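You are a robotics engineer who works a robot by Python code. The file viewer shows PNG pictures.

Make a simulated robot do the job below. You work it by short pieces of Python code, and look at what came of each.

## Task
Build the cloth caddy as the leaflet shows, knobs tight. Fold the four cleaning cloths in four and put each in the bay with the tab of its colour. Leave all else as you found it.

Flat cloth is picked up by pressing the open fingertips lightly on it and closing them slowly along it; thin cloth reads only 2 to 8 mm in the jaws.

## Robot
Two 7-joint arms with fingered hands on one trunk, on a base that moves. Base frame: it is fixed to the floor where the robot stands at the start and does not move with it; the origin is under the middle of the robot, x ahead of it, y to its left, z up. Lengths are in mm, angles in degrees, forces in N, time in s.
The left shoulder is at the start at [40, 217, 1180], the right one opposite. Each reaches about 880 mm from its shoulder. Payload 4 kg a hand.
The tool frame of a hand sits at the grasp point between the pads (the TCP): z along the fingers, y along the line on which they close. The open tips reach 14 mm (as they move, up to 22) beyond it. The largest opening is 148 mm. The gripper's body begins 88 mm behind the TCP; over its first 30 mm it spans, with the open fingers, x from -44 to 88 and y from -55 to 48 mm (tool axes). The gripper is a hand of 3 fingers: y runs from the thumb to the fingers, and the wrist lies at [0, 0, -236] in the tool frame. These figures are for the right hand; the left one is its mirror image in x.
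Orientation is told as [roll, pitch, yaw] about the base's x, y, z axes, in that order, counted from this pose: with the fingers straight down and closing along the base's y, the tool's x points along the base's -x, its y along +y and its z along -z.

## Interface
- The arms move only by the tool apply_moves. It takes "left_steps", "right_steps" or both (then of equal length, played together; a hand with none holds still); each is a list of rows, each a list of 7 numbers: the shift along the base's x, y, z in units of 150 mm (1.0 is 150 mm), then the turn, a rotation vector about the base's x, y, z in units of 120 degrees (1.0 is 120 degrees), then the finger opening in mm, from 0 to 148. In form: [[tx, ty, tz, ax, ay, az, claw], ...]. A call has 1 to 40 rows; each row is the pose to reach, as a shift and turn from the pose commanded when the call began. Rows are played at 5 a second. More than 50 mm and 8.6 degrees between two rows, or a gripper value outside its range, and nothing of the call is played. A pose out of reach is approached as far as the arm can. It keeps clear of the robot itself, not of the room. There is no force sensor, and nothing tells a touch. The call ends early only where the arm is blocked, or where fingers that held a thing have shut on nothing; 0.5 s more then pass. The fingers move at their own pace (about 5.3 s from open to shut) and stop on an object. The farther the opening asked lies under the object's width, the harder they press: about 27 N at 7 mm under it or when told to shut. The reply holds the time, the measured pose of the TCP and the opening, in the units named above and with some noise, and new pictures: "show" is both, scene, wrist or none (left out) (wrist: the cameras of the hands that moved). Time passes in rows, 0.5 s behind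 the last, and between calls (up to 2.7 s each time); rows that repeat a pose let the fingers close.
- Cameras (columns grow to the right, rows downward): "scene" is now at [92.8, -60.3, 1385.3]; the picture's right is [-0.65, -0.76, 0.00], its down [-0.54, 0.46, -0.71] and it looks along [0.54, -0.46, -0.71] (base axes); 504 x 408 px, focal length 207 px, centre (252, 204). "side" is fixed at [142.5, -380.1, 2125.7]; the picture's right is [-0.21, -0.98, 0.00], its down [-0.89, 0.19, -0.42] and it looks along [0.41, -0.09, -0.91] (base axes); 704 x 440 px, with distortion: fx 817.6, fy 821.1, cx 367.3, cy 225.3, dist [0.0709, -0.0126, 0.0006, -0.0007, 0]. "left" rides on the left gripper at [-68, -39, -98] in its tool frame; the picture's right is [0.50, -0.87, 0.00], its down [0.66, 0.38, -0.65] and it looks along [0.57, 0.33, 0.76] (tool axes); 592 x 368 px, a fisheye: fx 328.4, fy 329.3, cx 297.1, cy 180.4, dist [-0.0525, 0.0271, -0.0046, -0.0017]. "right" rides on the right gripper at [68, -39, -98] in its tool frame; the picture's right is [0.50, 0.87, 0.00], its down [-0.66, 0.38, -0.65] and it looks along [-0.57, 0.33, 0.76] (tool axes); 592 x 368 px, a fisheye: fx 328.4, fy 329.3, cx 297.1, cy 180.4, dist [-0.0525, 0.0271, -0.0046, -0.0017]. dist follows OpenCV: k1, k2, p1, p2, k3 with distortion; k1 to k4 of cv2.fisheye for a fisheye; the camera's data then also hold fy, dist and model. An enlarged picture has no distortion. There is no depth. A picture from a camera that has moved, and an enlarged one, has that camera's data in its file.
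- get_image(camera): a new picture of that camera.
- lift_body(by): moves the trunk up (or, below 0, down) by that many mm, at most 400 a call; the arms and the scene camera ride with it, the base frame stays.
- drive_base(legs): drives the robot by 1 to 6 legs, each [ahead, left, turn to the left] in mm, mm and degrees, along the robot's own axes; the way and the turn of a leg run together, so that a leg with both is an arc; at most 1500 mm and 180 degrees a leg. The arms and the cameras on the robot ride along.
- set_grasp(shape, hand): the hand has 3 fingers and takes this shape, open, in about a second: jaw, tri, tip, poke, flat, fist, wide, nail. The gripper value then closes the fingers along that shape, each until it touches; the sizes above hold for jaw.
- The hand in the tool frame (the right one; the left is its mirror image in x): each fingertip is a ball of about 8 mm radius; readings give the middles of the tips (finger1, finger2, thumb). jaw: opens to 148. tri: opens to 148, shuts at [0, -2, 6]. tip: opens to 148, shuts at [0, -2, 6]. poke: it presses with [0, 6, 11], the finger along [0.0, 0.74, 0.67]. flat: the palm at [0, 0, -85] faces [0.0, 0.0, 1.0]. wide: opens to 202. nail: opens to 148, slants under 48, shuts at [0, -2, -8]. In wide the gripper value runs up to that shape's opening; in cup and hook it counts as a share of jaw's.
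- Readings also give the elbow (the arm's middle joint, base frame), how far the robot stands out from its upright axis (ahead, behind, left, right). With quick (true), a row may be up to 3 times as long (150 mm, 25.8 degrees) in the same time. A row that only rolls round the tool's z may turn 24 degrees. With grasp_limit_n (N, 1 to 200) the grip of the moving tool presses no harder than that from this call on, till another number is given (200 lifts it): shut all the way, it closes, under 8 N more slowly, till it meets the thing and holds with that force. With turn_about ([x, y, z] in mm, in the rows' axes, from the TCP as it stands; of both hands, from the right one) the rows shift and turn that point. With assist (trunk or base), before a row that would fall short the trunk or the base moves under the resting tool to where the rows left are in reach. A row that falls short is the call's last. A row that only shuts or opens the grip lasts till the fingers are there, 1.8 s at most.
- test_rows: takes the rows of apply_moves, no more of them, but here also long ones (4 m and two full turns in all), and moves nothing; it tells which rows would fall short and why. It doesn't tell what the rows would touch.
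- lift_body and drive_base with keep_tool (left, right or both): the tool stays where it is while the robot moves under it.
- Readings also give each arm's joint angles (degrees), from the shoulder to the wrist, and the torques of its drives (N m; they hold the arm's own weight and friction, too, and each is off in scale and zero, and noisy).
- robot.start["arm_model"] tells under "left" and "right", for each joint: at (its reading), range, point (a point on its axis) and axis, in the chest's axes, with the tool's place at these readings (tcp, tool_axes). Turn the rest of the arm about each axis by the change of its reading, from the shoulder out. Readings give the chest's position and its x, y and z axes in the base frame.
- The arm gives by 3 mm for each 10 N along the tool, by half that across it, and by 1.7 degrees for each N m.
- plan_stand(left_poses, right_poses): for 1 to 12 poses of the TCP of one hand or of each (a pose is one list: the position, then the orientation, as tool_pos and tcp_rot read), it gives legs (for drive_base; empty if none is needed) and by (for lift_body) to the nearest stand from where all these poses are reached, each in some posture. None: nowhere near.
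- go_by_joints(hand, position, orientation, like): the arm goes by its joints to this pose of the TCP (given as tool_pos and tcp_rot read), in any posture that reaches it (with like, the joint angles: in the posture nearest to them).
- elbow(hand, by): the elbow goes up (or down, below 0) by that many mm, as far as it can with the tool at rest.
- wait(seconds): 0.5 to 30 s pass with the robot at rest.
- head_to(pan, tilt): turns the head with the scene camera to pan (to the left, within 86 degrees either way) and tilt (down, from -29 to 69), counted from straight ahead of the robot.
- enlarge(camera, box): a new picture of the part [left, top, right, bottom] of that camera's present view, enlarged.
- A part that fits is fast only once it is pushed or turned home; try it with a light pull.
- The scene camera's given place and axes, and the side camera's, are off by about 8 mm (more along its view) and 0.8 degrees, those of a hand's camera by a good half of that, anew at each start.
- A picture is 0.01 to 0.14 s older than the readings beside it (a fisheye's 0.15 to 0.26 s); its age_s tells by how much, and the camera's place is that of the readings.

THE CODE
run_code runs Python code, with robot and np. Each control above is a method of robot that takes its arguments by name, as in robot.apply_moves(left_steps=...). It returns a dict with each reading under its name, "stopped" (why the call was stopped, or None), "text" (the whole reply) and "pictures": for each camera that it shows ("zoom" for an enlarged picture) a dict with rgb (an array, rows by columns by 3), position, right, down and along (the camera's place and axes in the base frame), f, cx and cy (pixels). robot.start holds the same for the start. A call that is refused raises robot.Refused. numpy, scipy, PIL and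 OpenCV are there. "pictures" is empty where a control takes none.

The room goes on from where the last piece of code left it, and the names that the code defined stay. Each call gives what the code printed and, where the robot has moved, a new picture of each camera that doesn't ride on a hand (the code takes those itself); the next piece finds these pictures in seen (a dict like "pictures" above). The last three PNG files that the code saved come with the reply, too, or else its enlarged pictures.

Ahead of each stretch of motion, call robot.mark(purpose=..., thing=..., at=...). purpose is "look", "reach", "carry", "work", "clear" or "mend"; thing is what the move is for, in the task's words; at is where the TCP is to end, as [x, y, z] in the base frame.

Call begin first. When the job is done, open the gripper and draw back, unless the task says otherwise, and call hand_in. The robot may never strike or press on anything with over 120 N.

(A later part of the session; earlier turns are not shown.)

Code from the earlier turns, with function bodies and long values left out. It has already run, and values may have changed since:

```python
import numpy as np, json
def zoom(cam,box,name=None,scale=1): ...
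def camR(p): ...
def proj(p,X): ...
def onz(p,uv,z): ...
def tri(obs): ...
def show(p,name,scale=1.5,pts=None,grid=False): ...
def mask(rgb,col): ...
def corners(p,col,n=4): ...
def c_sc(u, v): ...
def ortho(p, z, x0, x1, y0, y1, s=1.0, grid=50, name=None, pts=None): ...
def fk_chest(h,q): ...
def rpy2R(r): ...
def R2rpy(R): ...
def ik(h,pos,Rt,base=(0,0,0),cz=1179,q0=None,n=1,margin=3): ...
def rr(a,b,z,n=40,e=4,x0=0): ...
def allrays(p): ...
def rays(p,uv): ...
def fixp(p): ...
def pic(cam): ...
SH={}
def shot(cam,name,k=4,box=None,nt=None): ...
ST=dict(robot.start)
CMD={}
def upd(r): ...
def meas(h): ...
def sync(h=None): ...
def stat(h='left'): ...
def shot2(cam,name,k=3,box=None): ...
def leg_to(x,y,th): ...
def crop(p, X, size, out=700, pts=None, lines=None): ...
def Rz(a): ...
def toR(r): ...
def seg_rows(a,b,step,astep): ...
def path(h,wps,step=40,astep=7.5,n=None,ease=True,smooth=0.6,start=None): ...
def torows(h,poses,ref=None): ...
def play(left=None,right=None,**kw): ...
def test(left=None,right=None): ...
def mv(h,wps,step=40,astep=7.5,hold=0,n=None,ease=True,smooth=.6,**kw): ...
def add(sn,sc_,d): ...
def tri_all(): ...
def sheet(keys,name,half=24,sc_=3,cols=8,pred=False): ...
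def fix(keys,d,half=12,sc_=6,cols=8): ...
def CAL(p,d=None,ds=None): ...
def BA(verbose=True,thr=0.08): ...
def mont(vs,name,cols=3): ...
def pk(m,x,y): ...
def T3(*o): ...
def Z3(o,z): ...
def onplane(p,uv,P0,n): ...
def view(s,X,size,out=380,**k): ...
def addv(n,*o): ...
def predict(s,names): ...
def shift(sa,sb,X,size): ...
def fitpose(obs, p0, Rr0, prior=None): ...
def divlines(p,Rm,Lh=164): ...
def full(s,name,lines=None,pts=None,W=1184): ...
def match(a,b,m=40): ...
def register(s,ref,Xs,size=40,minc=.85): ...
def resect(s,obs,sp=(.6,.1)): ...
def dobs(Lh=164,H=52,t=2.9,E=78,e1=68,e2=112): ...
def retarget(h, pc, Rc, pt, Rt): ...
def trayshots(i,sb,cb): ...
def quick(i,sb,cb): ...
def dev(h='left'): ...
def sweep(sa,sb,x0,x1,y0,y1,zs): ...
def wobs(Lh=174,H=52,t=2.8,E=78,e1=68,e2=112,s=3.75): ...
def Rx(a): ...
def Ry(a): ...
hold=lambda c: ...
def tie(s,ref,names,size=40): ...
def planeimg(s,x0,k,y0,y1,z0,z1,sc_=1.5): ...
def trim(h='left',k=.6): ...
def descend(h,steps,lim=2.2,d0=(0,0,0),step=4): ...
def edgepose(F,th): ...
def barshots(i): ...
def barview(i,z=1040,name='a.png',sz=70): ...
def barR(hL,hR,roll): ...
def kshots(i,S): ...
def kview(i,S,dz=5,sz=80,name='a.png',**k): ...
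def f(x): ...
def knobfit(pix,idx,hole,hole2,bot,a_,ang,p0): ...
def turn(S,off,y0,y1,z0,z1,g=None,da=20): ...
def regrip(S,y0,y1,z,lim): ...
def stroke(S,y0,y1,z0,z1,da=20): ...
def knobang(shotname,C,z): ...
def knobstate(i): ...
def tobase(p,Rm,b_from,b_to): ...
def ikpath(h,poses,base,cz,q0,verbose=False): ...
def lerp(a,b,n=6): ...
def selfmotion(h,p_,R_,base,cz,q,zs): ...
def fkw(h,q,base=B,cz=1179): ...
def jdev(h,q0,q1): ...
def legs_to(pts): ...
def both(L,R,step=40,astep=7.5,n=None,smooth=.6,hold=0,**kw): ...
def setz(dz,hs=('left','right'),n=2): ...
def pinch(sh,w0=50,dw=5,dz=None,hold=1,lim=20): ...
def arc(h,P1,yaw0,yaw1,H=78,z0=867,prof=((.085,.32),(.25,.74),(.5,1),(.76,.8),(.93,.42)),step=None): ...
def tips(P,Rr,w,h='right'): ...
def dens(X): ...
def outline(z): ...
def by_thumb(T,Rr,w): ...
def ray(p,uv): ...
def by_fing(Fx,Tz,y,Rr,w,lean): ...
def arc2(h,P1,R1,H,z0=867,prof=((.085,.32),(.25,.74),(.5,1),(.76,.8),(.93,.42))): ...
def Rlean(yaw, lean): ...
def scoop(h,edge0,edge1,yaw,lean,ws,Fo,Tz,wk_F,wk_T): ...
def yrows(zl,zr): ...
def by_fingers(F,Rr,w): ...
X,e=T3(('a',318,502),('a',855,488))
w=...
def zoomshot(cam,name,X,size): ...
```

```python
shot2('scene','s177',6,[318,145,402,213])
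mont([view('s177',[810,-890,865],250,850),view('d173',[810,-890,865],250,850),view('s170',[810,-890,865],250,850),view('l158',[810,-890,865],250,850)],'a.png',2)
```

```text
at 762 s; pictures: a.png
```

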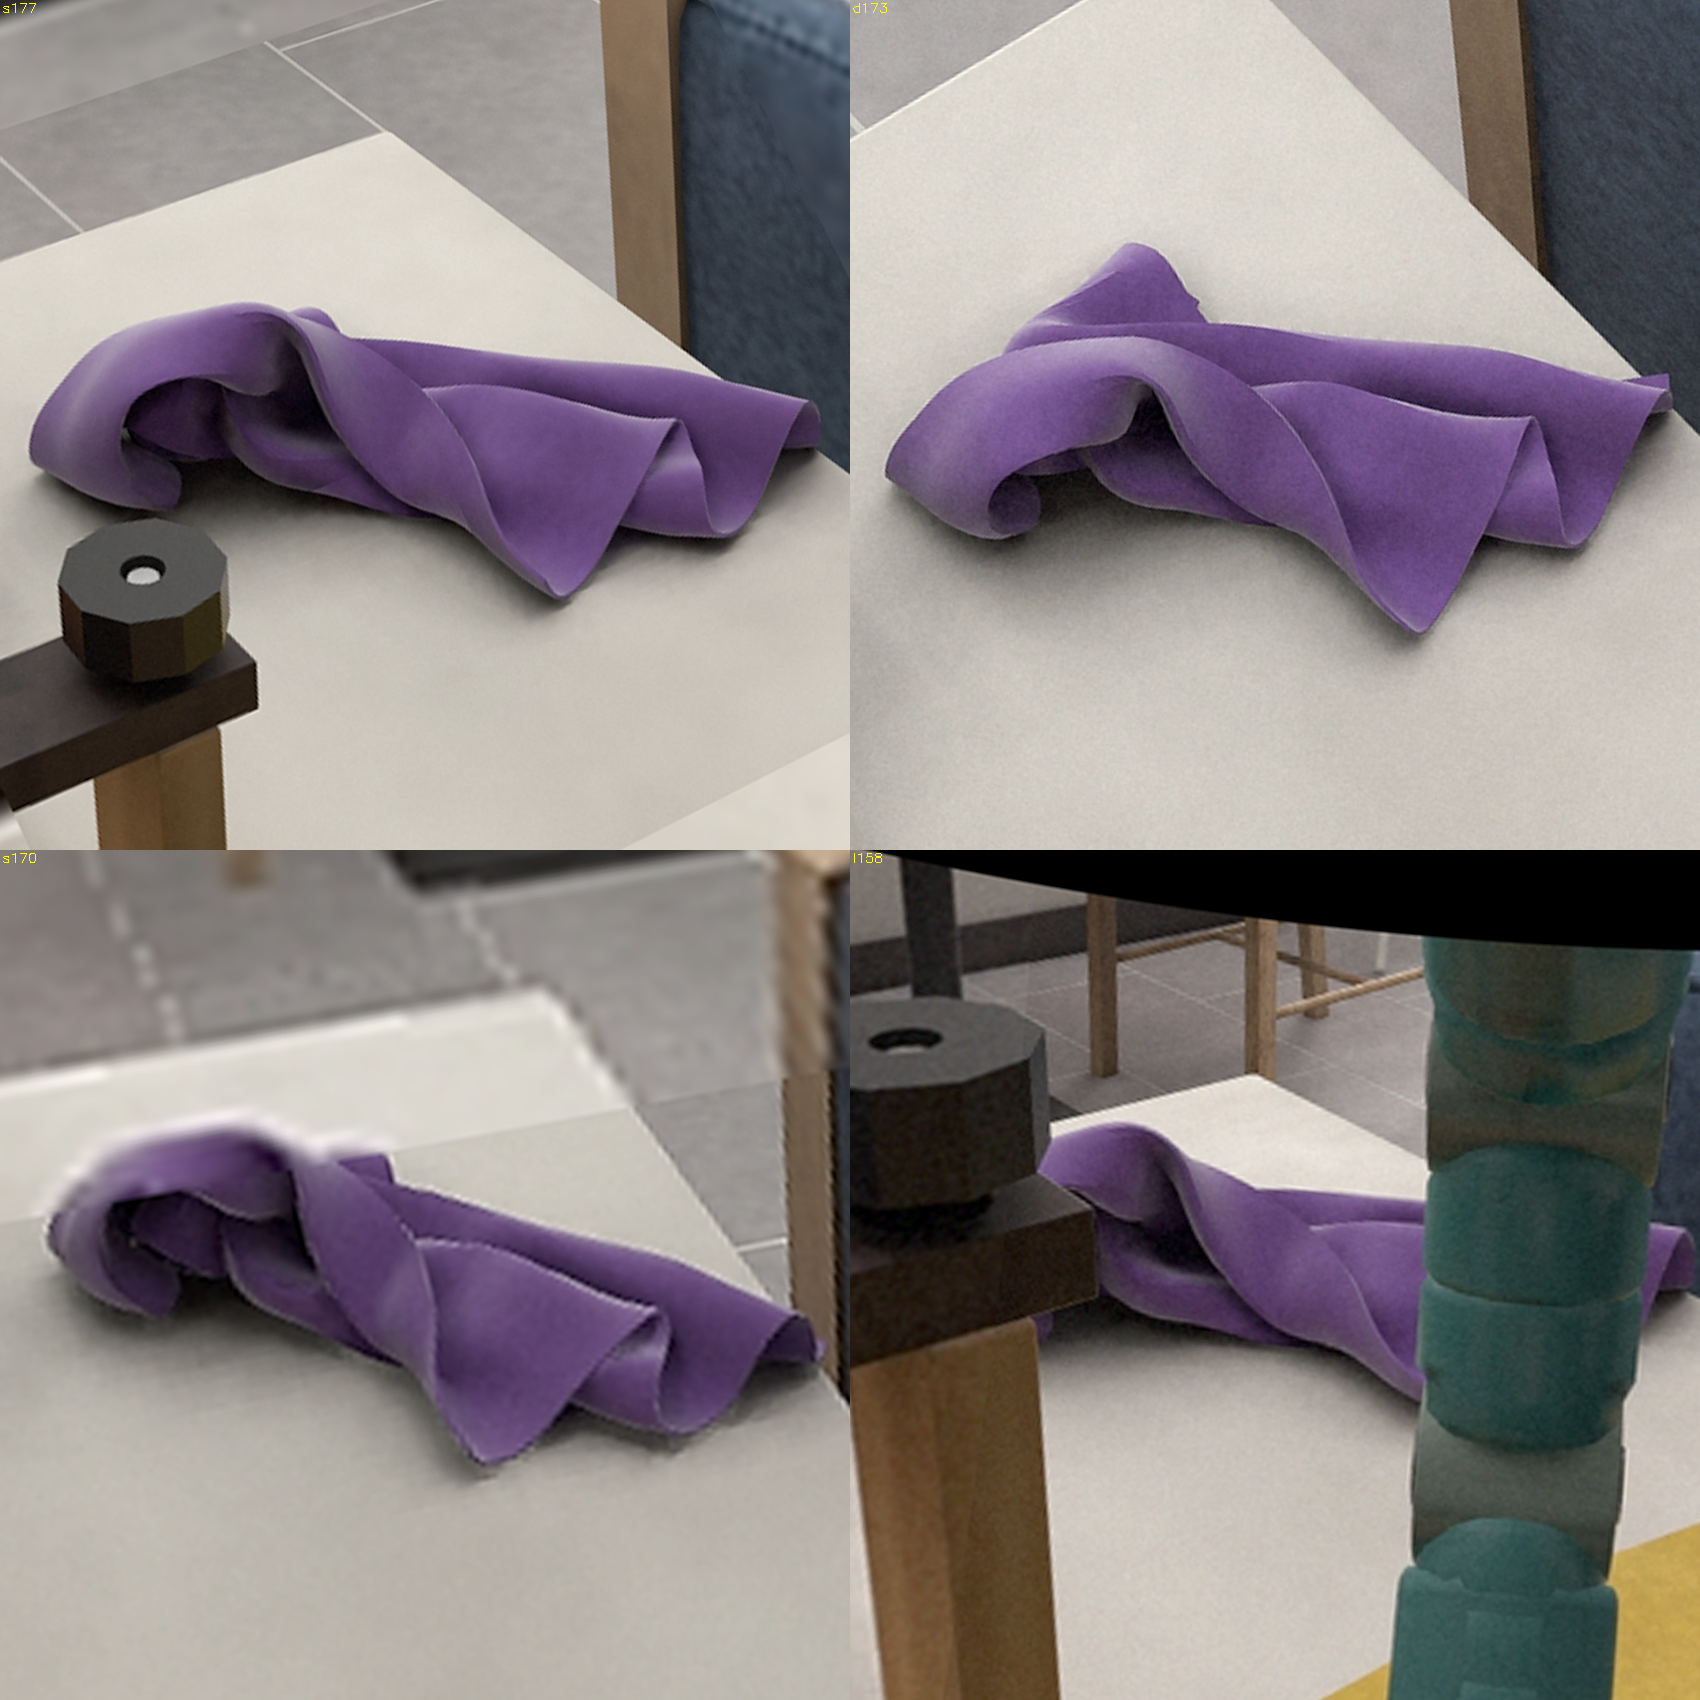

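```python
F={'A':((556,596),(1420,631)),'pleat1top':((678,420),(1533,419)),'loop':((725,536),(1578,546)),'pleat2top':((807,403),(1664,392)),'B':((819,443),(1668,375)),'head':((258,305),(1135,340))}
for k_,(u,v) in F.items(): print(k_,*T3(('a',*u),('a',*v)))
pS=CAL(SH['s177']); pD=CAL(SH['d173'])
mont([view('s177',[745,-885,862],110,600),view('d173',[745,-885,862],110,600),view('s170',[745,-885,862],110,600),view('s177',[765,-975,862],110,600),view('d173',[765,-975,862],110,600),view('s170',[765,-975,862],110,600)],'a.png',3)
```

```text
A [ 733.71 -883.11  853.88] [0.7, 0.7]
pleat1top [ 761.93 -947.45  871.84] [0.8, 0.8]
loop [ 727.02 -937.29  855.77] [0.3, 0.3]
pleat2top [ 745.17 -982.64  873.66] [1.3, 1.3]
B [  765.64 -1006.28   837.67] [0.0, 0.0]
head [ 838.28 -856.12  904.84] [4.0, 4.0]
at 762 s; pictures: a.png
```

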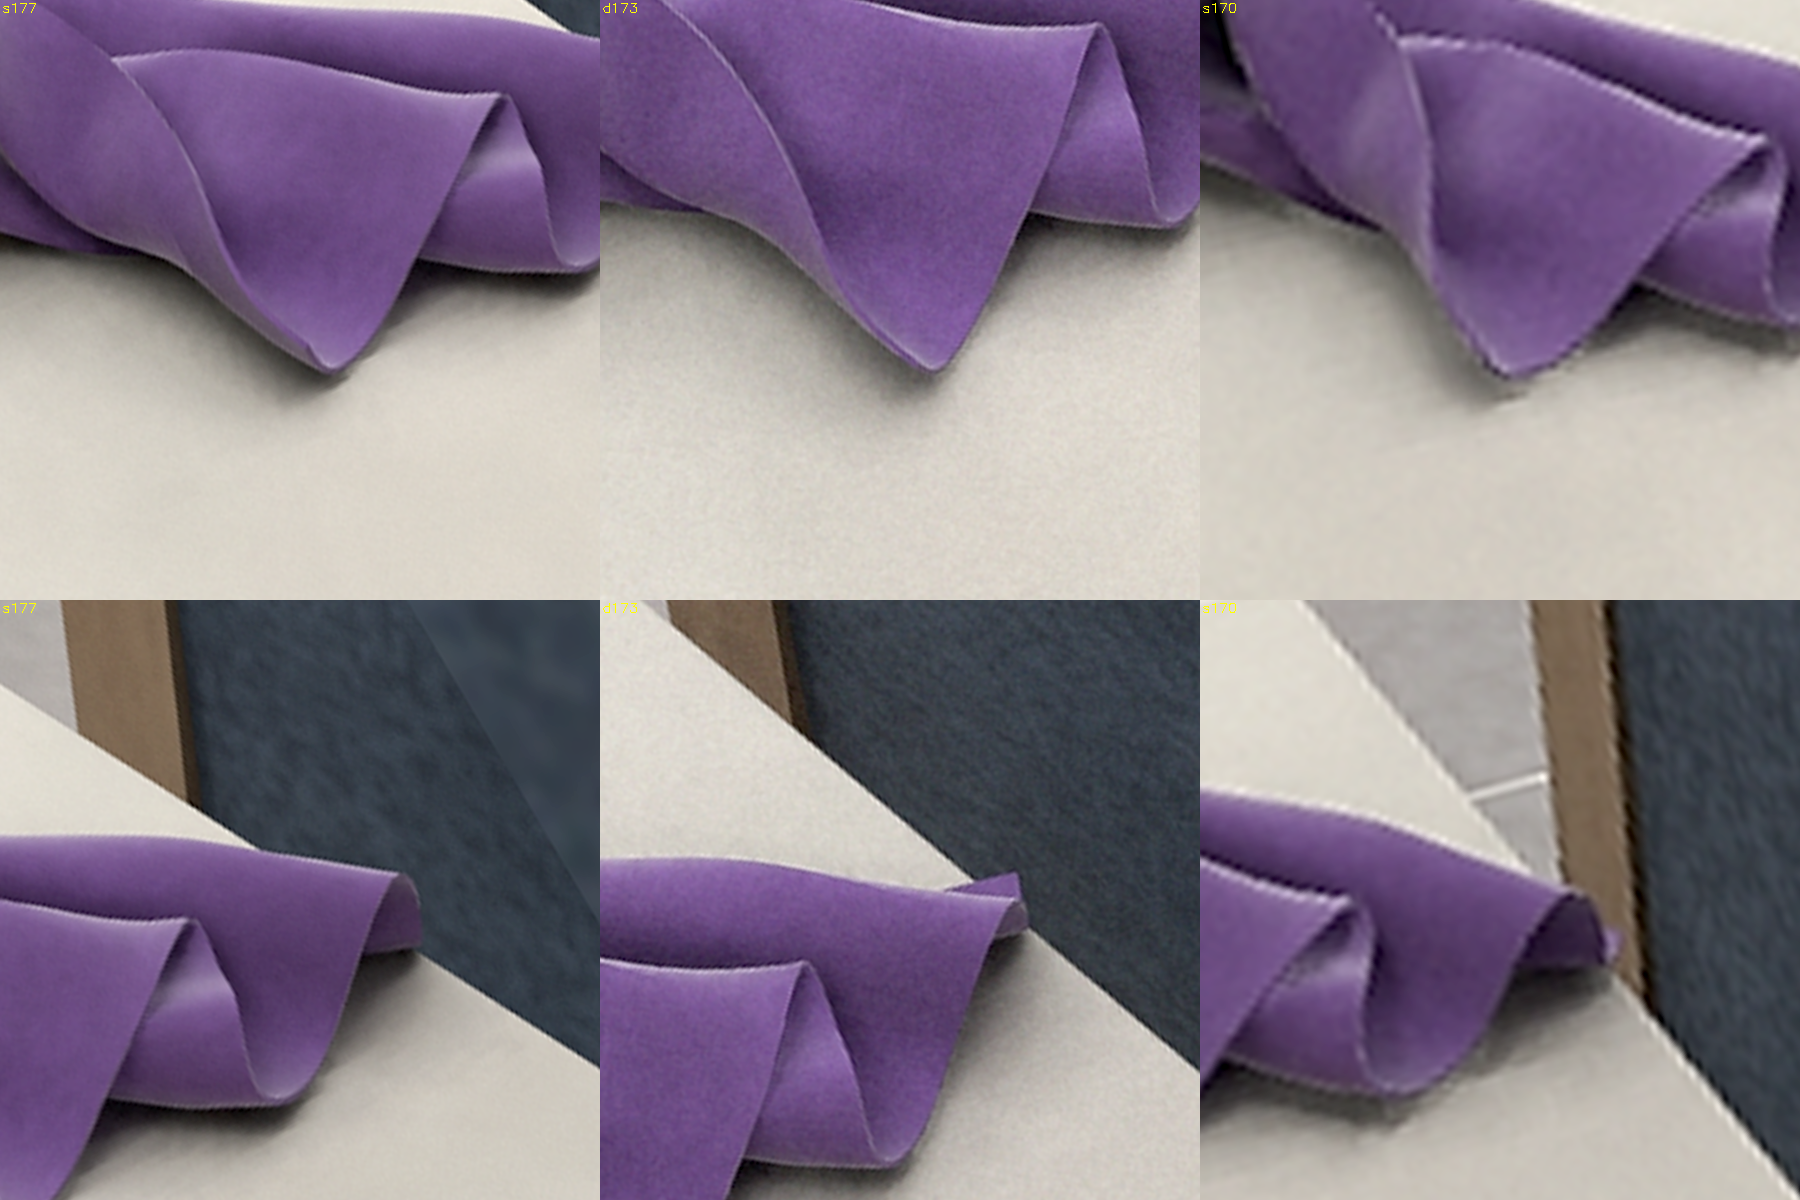

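```python
robot.mark(purpose='reach',thing='purple cloth: its near left corner',at=[765,-885,867])
legs=legs_to([(103,-880,0)])
r=upd(robot.drive_base(legs=legs)); print(r['stopped'],ST['robot x, y, heading']); sync(); B=Bn=tuple(ST['robot x, y, heading']); stat('left'); stat('right'); print(ST['left_elbow'],ST['right_elbow'])
L=[([480,-720,1085],Rlean(45,0),55),([620,-830,1040],Rlean(15,0),50),([745,-880,960],Rlean(0,0),50),([762,-884,915],None,None,12)]
R=[([700,-1040,1030],Rlean(110,0),50),([715,-1075,1000],Rlean(47,0),50)]
a=path('left',L,24); b=path('right',R,24); print(len(a),len(b)); b+= [b[-1]]*(len(a)-len(b)); a+= [a[-1]]*(len(b)-len(a)); test(a,b)
print(ik('left',[765,-885,866],toR(0),B,1179,[90,0,-100,40,-100,95,-50]), ik('right',[755,-975,868],toR(47),B,1179,[90,0,-100,40,-100,95,50]))
print(min(np.linalg.norm(p[0][:2]-q[0][:2]) for p,q in zip(a,b)))
```

```text
[[99.0, -480.0], [100.0, -560.0], [101.0, -640.0], [102.0, -720.0], [102.0, -800.0], [103.0, -880.0]]
None [102.2, -881.7, -0.5]
left t 764.3 pos [448.0, -559.4, 1039.3] rot [-0.1, 0.2, 69.8] w 60.8 q [123.5, 68.8, -107.9, 130.9, -109.6, 113.0, 3.5] stopped None
right t 764.3 pos [705.9, -929.9, 1059.6] rot [0.2, -0.3, 179.9] w 59.0 q [110.3, 7.0, -108.7, 57.0, -98.5, 107.0, -77.9] stopped None
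[282.0, -335.0, 1257.0] [489.0, -1115.0, 1294.0]
28 20
test: left hand would fall short: row 26, 27, 28 (row 26: the arm is stretched; short by 10.0 mm and 0.0 degrees; no clear posture reaches the last pose from here; it does with the base 71.0 mm ahead and -71.0 to the left; it does with the tool turned by [-21.0, -21.0, 0.0] degrees about the base axes; with assist the robot looks for a place from which the rows are in reach)
left fingertips at the last pose, as now bent (base frame): [[795.0, -867.0, 910.0], [729.0, -867.0, 910.0], [762.0, -924.0, 910.0]]
right fingertips at the last pose, as now bent (base frame): [[679.0, -1088.0, 994.0], [723.0, -1041.0, 994.0], [742.0, -1103.0, 994.0]]
(np.float64(11.271339723672556), array([  83.79,  -14.28, -105.17,   10.88, -106.61,   94.99,  -93.03]), array([ 487.15, -786.76, 1135.76])) (np.float64(3.352201717900567e-05), array([  87.13,    2.73, -106.84,   35.12, -105.34,   93.33,   46.03]), array([  505.74, -1090.47,  1154.65]))
196.68765989348262
at 764 s; pictures: scene, side
```

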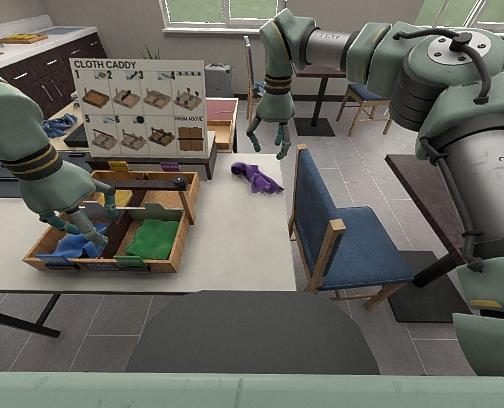

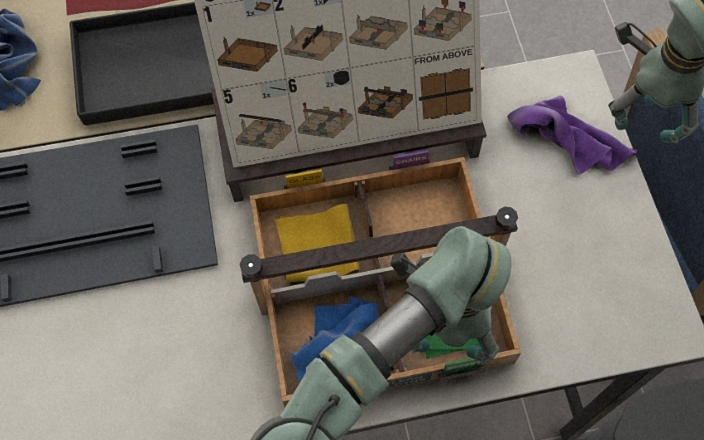

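```python
shot2('scene','s178',6,[216,145,300,213]); shot2('right','r178',3); shot2('side','d178',3)
mont([view('s178',[770,-925,862],180,600),view('r178',[770,-925,862],180,600,up=[1,0,0]),view('d178',[770,-925,862],180,600)],'a.png',3)
ortho(CAL(SH['r178']),862,690,850,-1020,-830,5,10,'b.png');
```

```text
at 764 s; pictures: a.png, b.png
```

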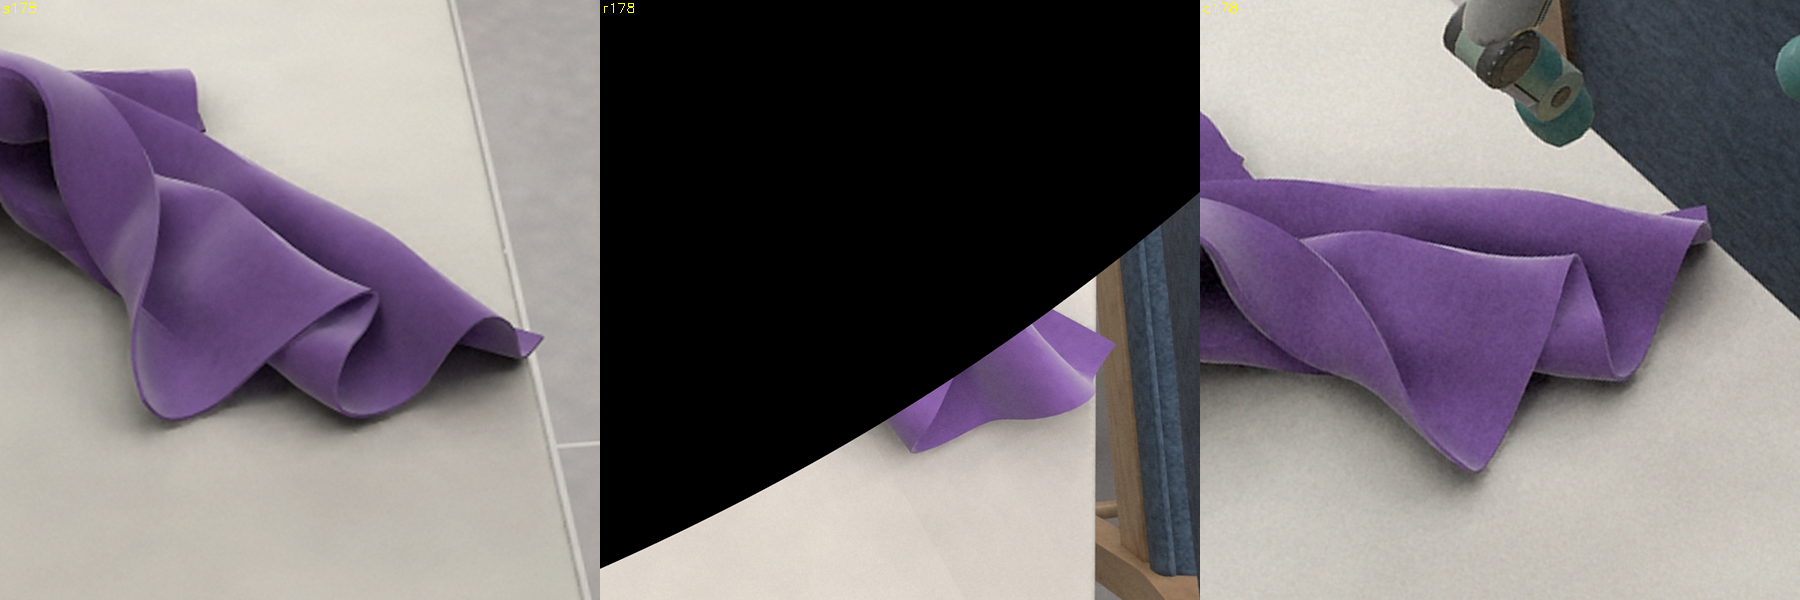

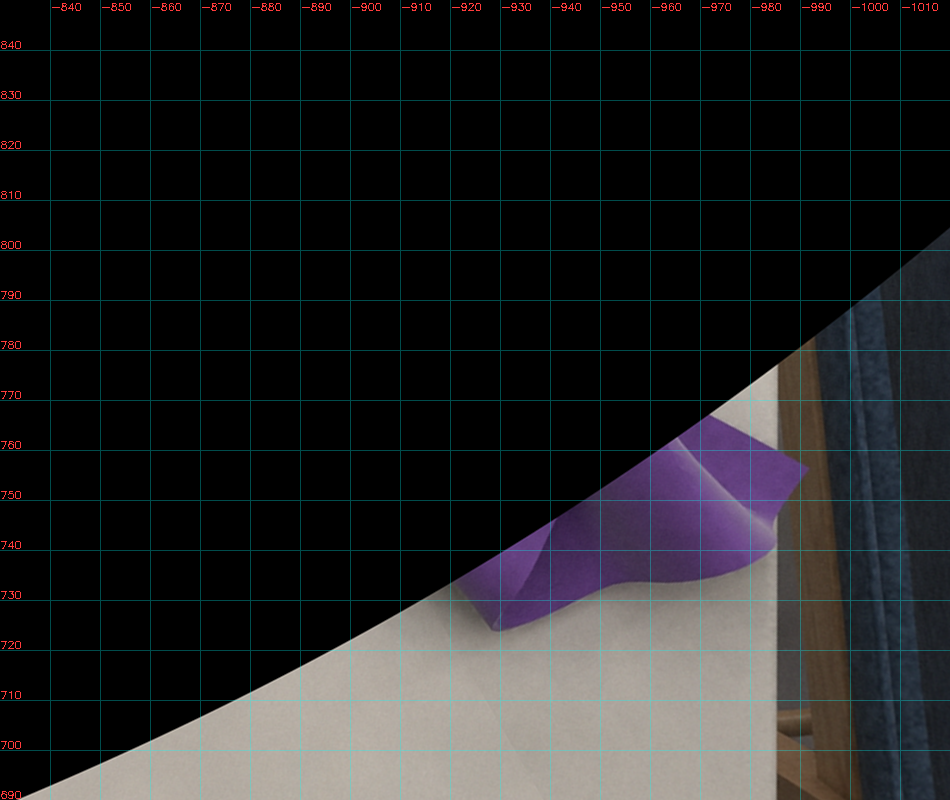

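```python
RA=Ry(-4)@Rlean(0,12)
L=[([480,-720,1085],Rlean(45,0),55),([620,-830,1040],Rlean(15,4),50),([740,-876,960],RA,50),([757,-880,912],None,None,12)]
R=[([700,-1040,1030],Rlean(110,0),50),([715,-1075,1000],Rlean(47,0),50)]
a=path('left',L,24); b=path('right',R,24); b+= [b[-1]]*(len(a)-len(b)); a+= [a[-1]]*(len(b)-len(a)); test(a+path('left',[([765,-882,866],RA,50)],start=a[-1]),b+[b[-1]]*len(path('left',[([765,-882,866],RA,50)],start=a[-1])))
play(left=a,right=b); stat('left'); stat('right'); print(ST['left_elbow'])
shot2('scene','s179',6,[216,145,300,213]); shot2('left','l179',3); shot2('right','r179',3)
mont([view('s179',[760,-890,865],140,600),view('l179',[760,-890,865],140,600),view('r179',[760,-930,865],200,600)],'a.png',3)
ortho(CAL(SH['l179']),862,700,830,-960,-830,6,10,'b.png');
```

```text
test: every row is in reach
left fingertips at the last pose, as now bent (base frame): [[798.0, -867.0, 859.0], [733.0, -867.0, 855.0], [765.0, -923.0, 869.0]]
right fingertips at the last pose, as now bent (base frame): [[679.0, -1088.0, 994.0], [723.0, -1041.0, 994.0], [742.0, -1103.0, 994.0]]
left t 771.3 pos [757.1, -882.3, 913.3] rot [-12.0, -4.0, 0.2] w 50.2 q [91.6, 4.1, -102.2, 47.0, -98.6, 84.3, -73.8] stopped None
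right t 771.3 pos [714.4, -1077.5, 1000.3] rot [0.0, 0.0, 47.0] w 51.8 q [103.7, 25.8, -105.0, 67.8, -108.2, 104.4, 50.0] stopped None
[510.0, -669.0, 1180.0]
at 771 s; pictures: scene, side, a.png, b.png
```

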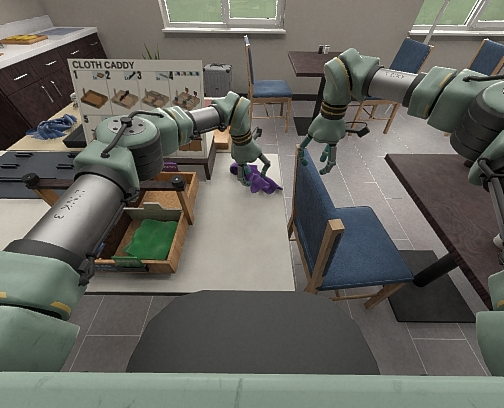

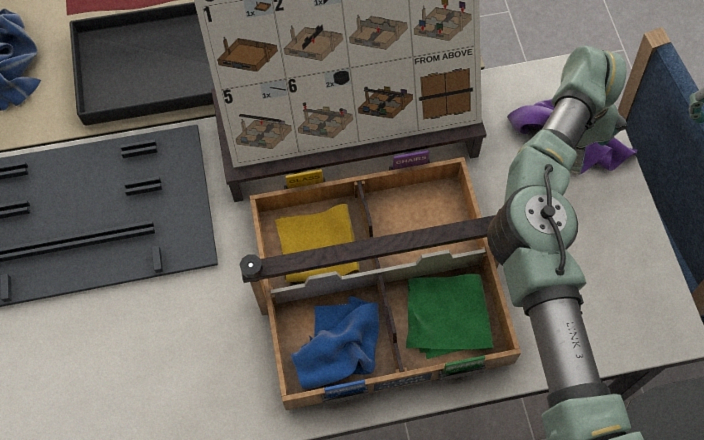

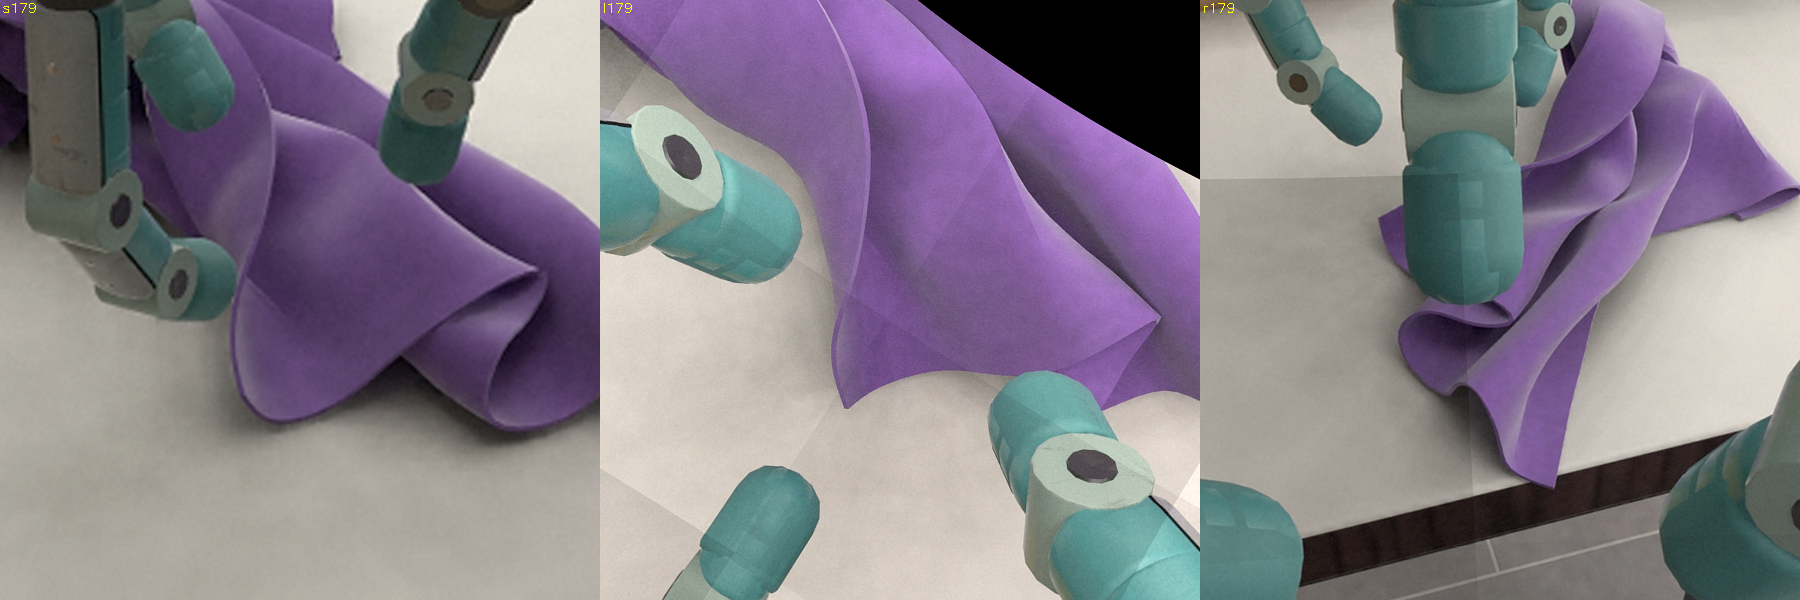

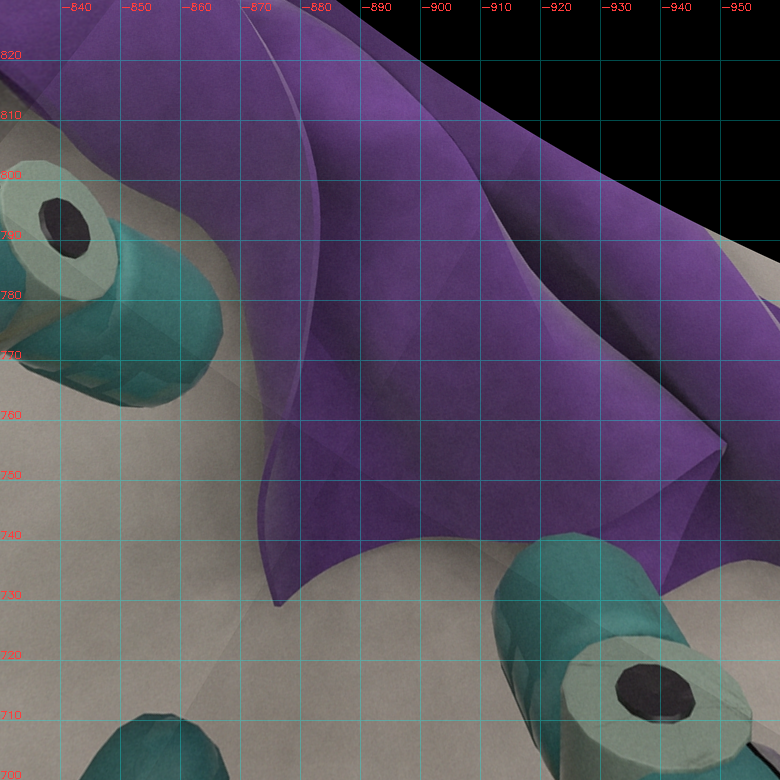

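```python
mv('left',[([760,-873.5,885],None,44),([760,-873.5,870],None,None,5)],step=10); dev('left')
P=CMD['left'][0].copy(); ws=[40,36,32,28,24,20,16,12,8,4,0.]
rows=[[P+np.array([0,1.5,-3.5])*(1-w/44),RA,float(w)] for w in ws]
robot.mark(purpose='work',thing='purple cloth: pinch its near left corner',at=[760,-872,866])
play(left=rows+[rows[-1]],grasp_limit_n=20); stat('left'); dev('left'); print(ST['left_fingertips'])
shot2('scene','s180',6,[216,145,300,213]); shot2('left','l180',2); shot2('right','r180',3)
mont([view('s180',[760,-880,865],120,600),view('l180',[760,-875,865],100,600),view('r180',[760,-930,865],200,600)],'a.png',3)
```

```text
left t 773.4 pos [759.7, -876.2, 870.7] rot [-12.0, -4.0, 0.2] w 43.2 q [87.4, 3.7, -102.5, 44.2, -99.0, 80.8, -74.9] stopped None
dev [-0.3 -2.7  0.7] [0.  0.  0.2] tq [20.47, 0.45, 3.8, -0.21, 0.07, -0.12, 0.02]
left t 776.3 pos [760.4, -874.0, 867.3] rot [-12.0, -4.0, 0.2] w 13.5 q [87.0, 3.7, -102.5, 43.9, -98.9, 80.6, -75.2] stopped None
dev [ 0.4 -2.   0.8] [-0.   0.   0.2] tq [20.64, -1.02, 3.99, -1.12, 0.09, 0.0, -0.08]
[[-4.8, 4.0, 2.3], [5.7, 4.4, 2.6], [-0.8, -8.2, 2.8]]
at 776 s; pictures: scene, side, a.png
```

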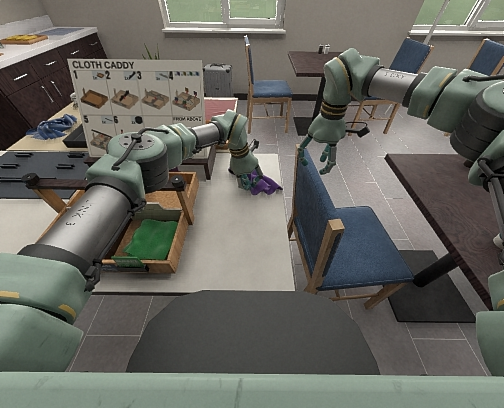

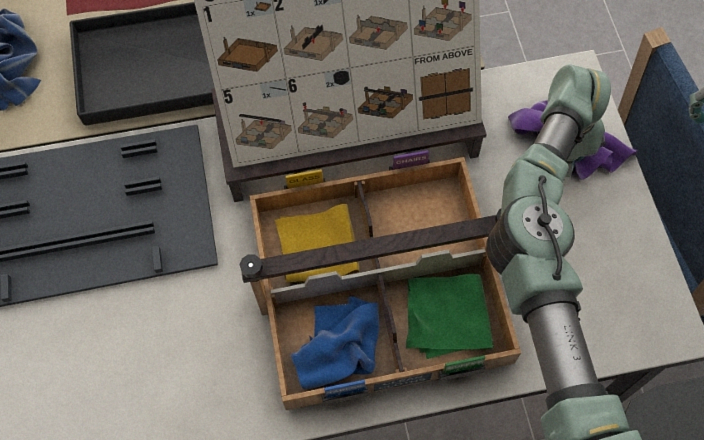

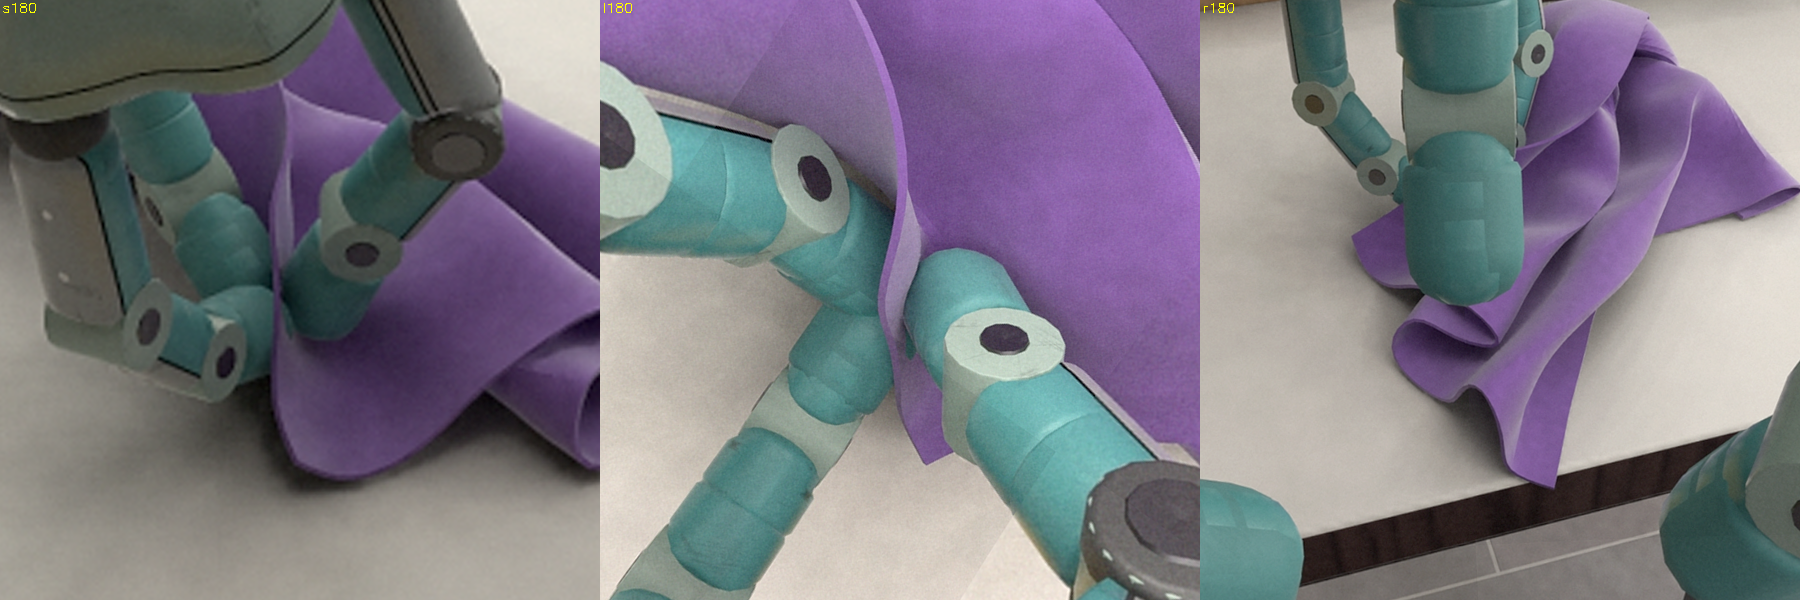

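```python
robot.mark(purpose='reach',thing='purple cloth: its near right corner',at=[750,-965,868])
L=[([752,-850,884],None,None),([738,-790,892],Rlean(0,12),None)]
R=[([735,-1030,985],None,46),([748,-978,935],None,44,14)]
a=path('left',L,9); b=path('right',R,16,n=len(a)); test(a,b)
play(left=a,right=b); stat('left'); stat('right')
shot2('scene','s181',6,[216,145,300,213]); shot2('left','l181',2); shot2('right','r181',3)
mont([view('s181',[760,-920,865],220,800),view('r181',[760,-940,865],160,800)],'a.png',2)
ortho(CAL(SH['r181']),862,690,850,-1020,-830,5,10,'b.png');
```

```text
test: every row is in reach
left fingertips at the last pose, as now bent (base frame): [[743.0, -789.0, 890.0], [732.0, -789.0, 890.0], [738.0, -802.0, 892.0]]
right fingertips at the last pose, as now bent (base frame): [[715.0, -990.0, 929.0], [755.0, -948.0, 929.0], [772.0, -1003.0, 930.0]]
left t 780.2 pos [737.5, -792.2, 893.2] rot [-12.0, 0.0, 0.2] w 12.2 q [90.9, 16.6, -103.4, 57.3, -97.3, 85.0, -76.8] stopped None
right t 780.2 pos [747.6, -980.0, 935.7] rot [0.0, 0.0, 47.0] w 45.0 q [95.2, 9.4, -104.2, 49.5, -108.3, 99.9, 50.8] stopped None
at 780 s; pictures: scene, side, a.png, b.png
```

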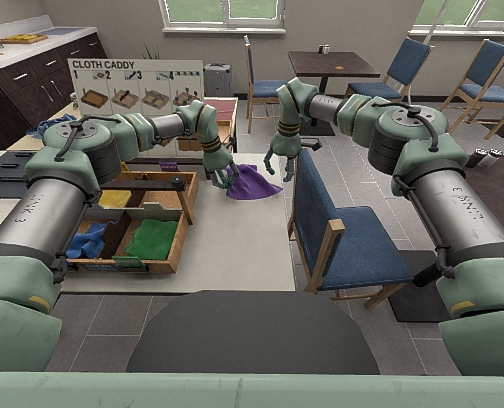

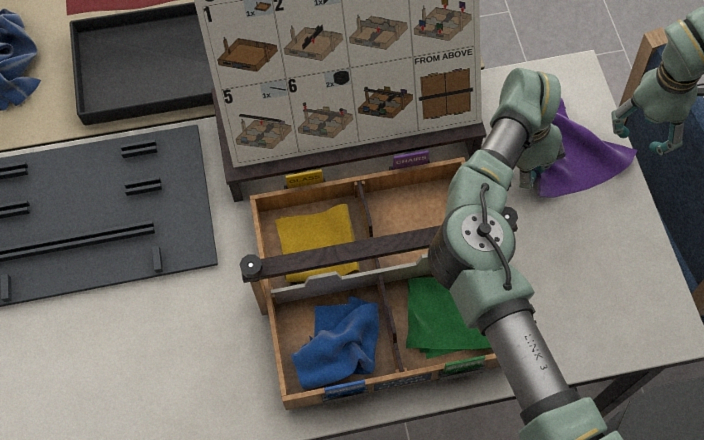

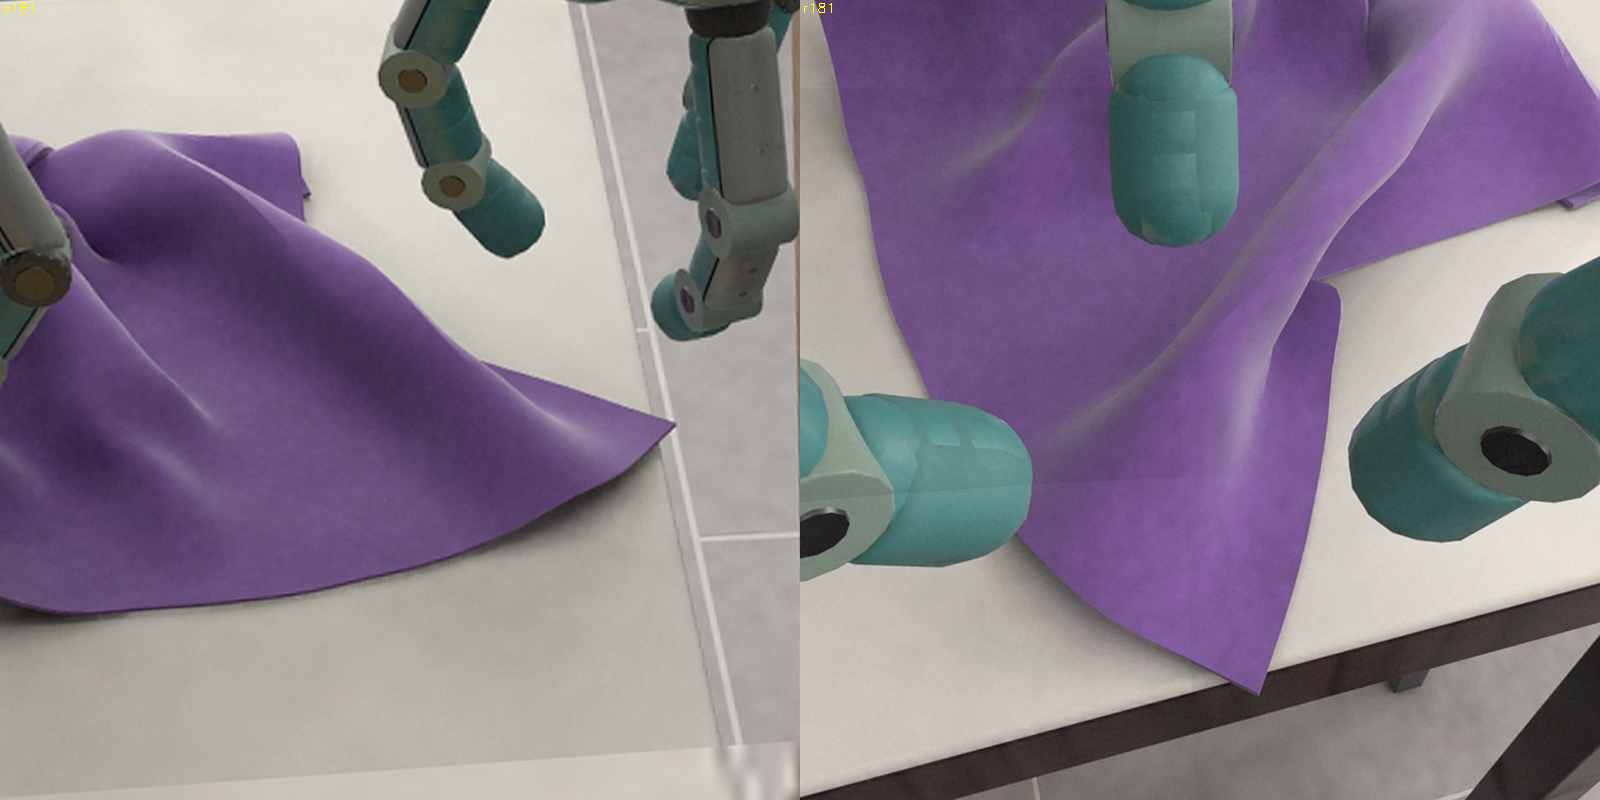

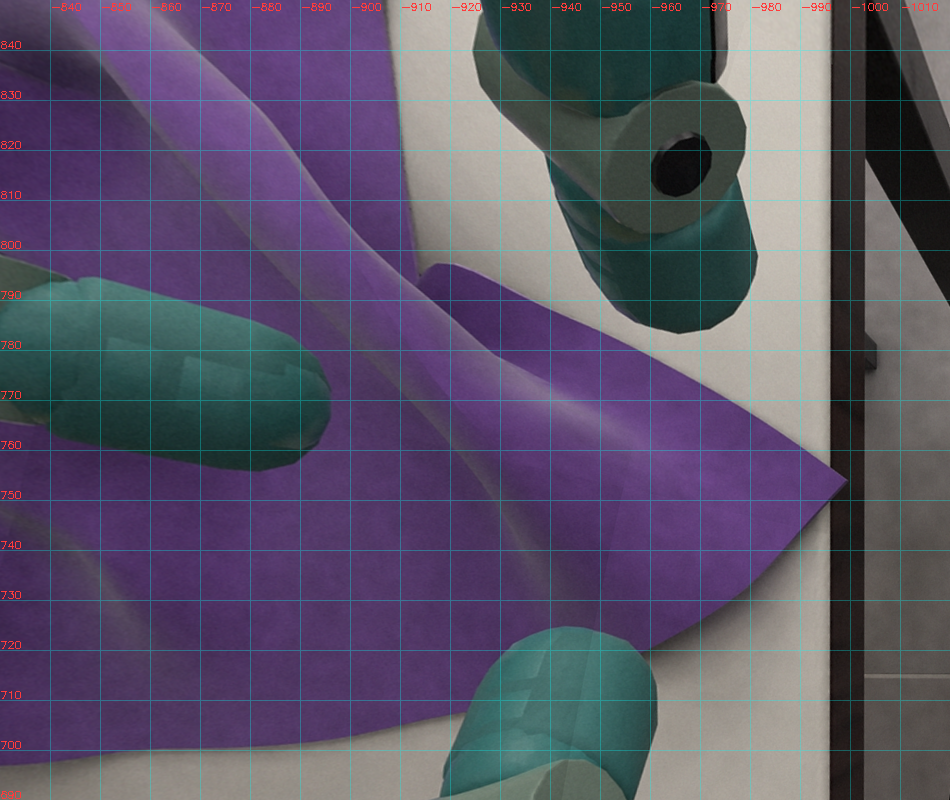

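```python
mv('right',[([757,-953,885],toR(52),52),([757,-953,864.4],None,None,5)],step=12); d=dev('right')
if d[2]<0.7: setz({'right':-0.8},('right',),1)
robot.mark(purpose='work',thing='purple cloth: pinch its near right corner',at=[756,-953,865])
pinch({'right':(-2,1.5)},w0=52,dw=3.3)
shot2('scene','s182',6,[216,145,300,213]); shot2('right','r182',2)
mont([view('s182',[755,-945,865],140,700),view('r182',[755,-953,865],110,700)],'a.png',2)
```

```text
right t 782.7 pos [757.3, -955.1, 865.4] rot [0.0, 0.0, 52.0] w 51.0 q [87.5, 2.3, -104.6, 37.4, -108.3, 94.3, 43.9] stopped None
dev [ 0.3 -2.1  1. ] [0. 0. 0.] tq [23.69, -0.8, 5.37, -1.22, -0.27, -0.11, 0.23]
right t 787.8 pos [754.9, -954.5, 864.9] rot [-0.1, 0.0, 52.0] w 13.5 q [87.6, 2.9, -104.6, 39.1, -108.4, 94.0, 45.1] stopped None
dev [-0.1 -3.   0.5] [-0.1 -0.1 -0. ] tq [25.61, 0.26, 5.43, -1.19, -0.18, -0.05, 0.26]
[[4.9, 4.7, 1.8], [-4.3, 5.1, 1.9], [-0.6, -10.1, 3.1]]
at 788 s; pictures: scene, side, a.png
```

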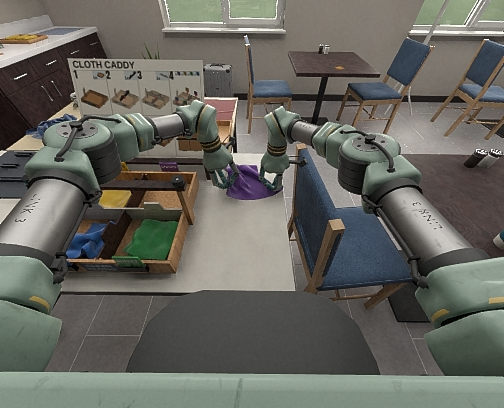

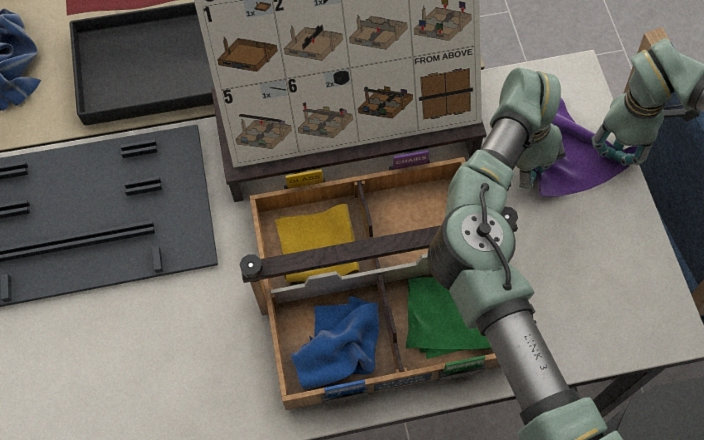

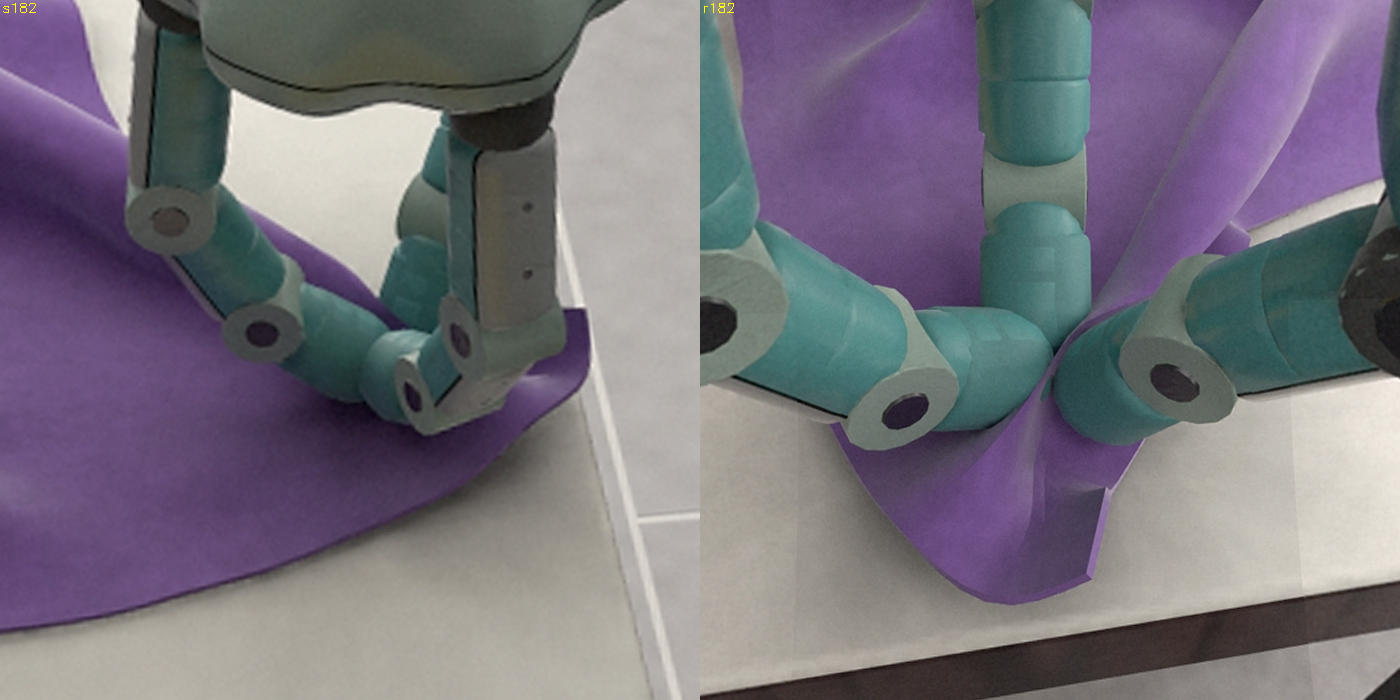

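```python
robot.mark(purpose='work',thing='purple cloth: lift it by both corners so that it hangs open',at=[670,-978,1100])
L=[([730,-790,935],Rlean(0,10),None,9),([705,-787,1020],Rlean(0,8),None),([675,-785,1105],Rlean(0,6),None)]
R=[([742,-962,925],toR(40),None,9),([708,-975,1020],toR(22),None),([675,-978,1105],toR(10),None)]
a=path('left',L,13); b=path('right',R,13,n=len(a)); test(a,b)
play(left=a,right=b); stat('left'); stat('right')
shot2('scene','s183',4,[180,70,330,230]); shot2('side','d183',3)
mont([view('s183',[675,-880,1000],360,850),view('d183',[675,-880,1000],360,850)],'a.png',2)
```

```text
test: every row is in reach
left fingertips at the last pose, as now bent (base frame): [[680.0, -783.0, 1103.0], [669.0, -784.0, 1102.0], [675.0, -797.0, 1104.0]]
right fingertips at the last pose, as now bent (base frame): [[669.0, -976.0, 1103.0], [679.0, -975.0, 1103.0], [676.0, -990.0, 1102.0]]
left t 792.6 pos [674.5, -788.5, 1106.0] rot [-6.0, -0.1, 0.1] w 11.5 q [115.5, 19.6, -105.1, 71.8, -95.3, 105.6, -73.7] stopped None
right t 792.6 pos [673.3, -980.6, 1106.0] rot [-0.2, 0.0, 10.3] w 13.0 q [112.6, 17.3, -99.4, 70.2, -108.4, 116.9, 92.4] stopped None
at 794 s; pictures: scene, side, a.png
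```

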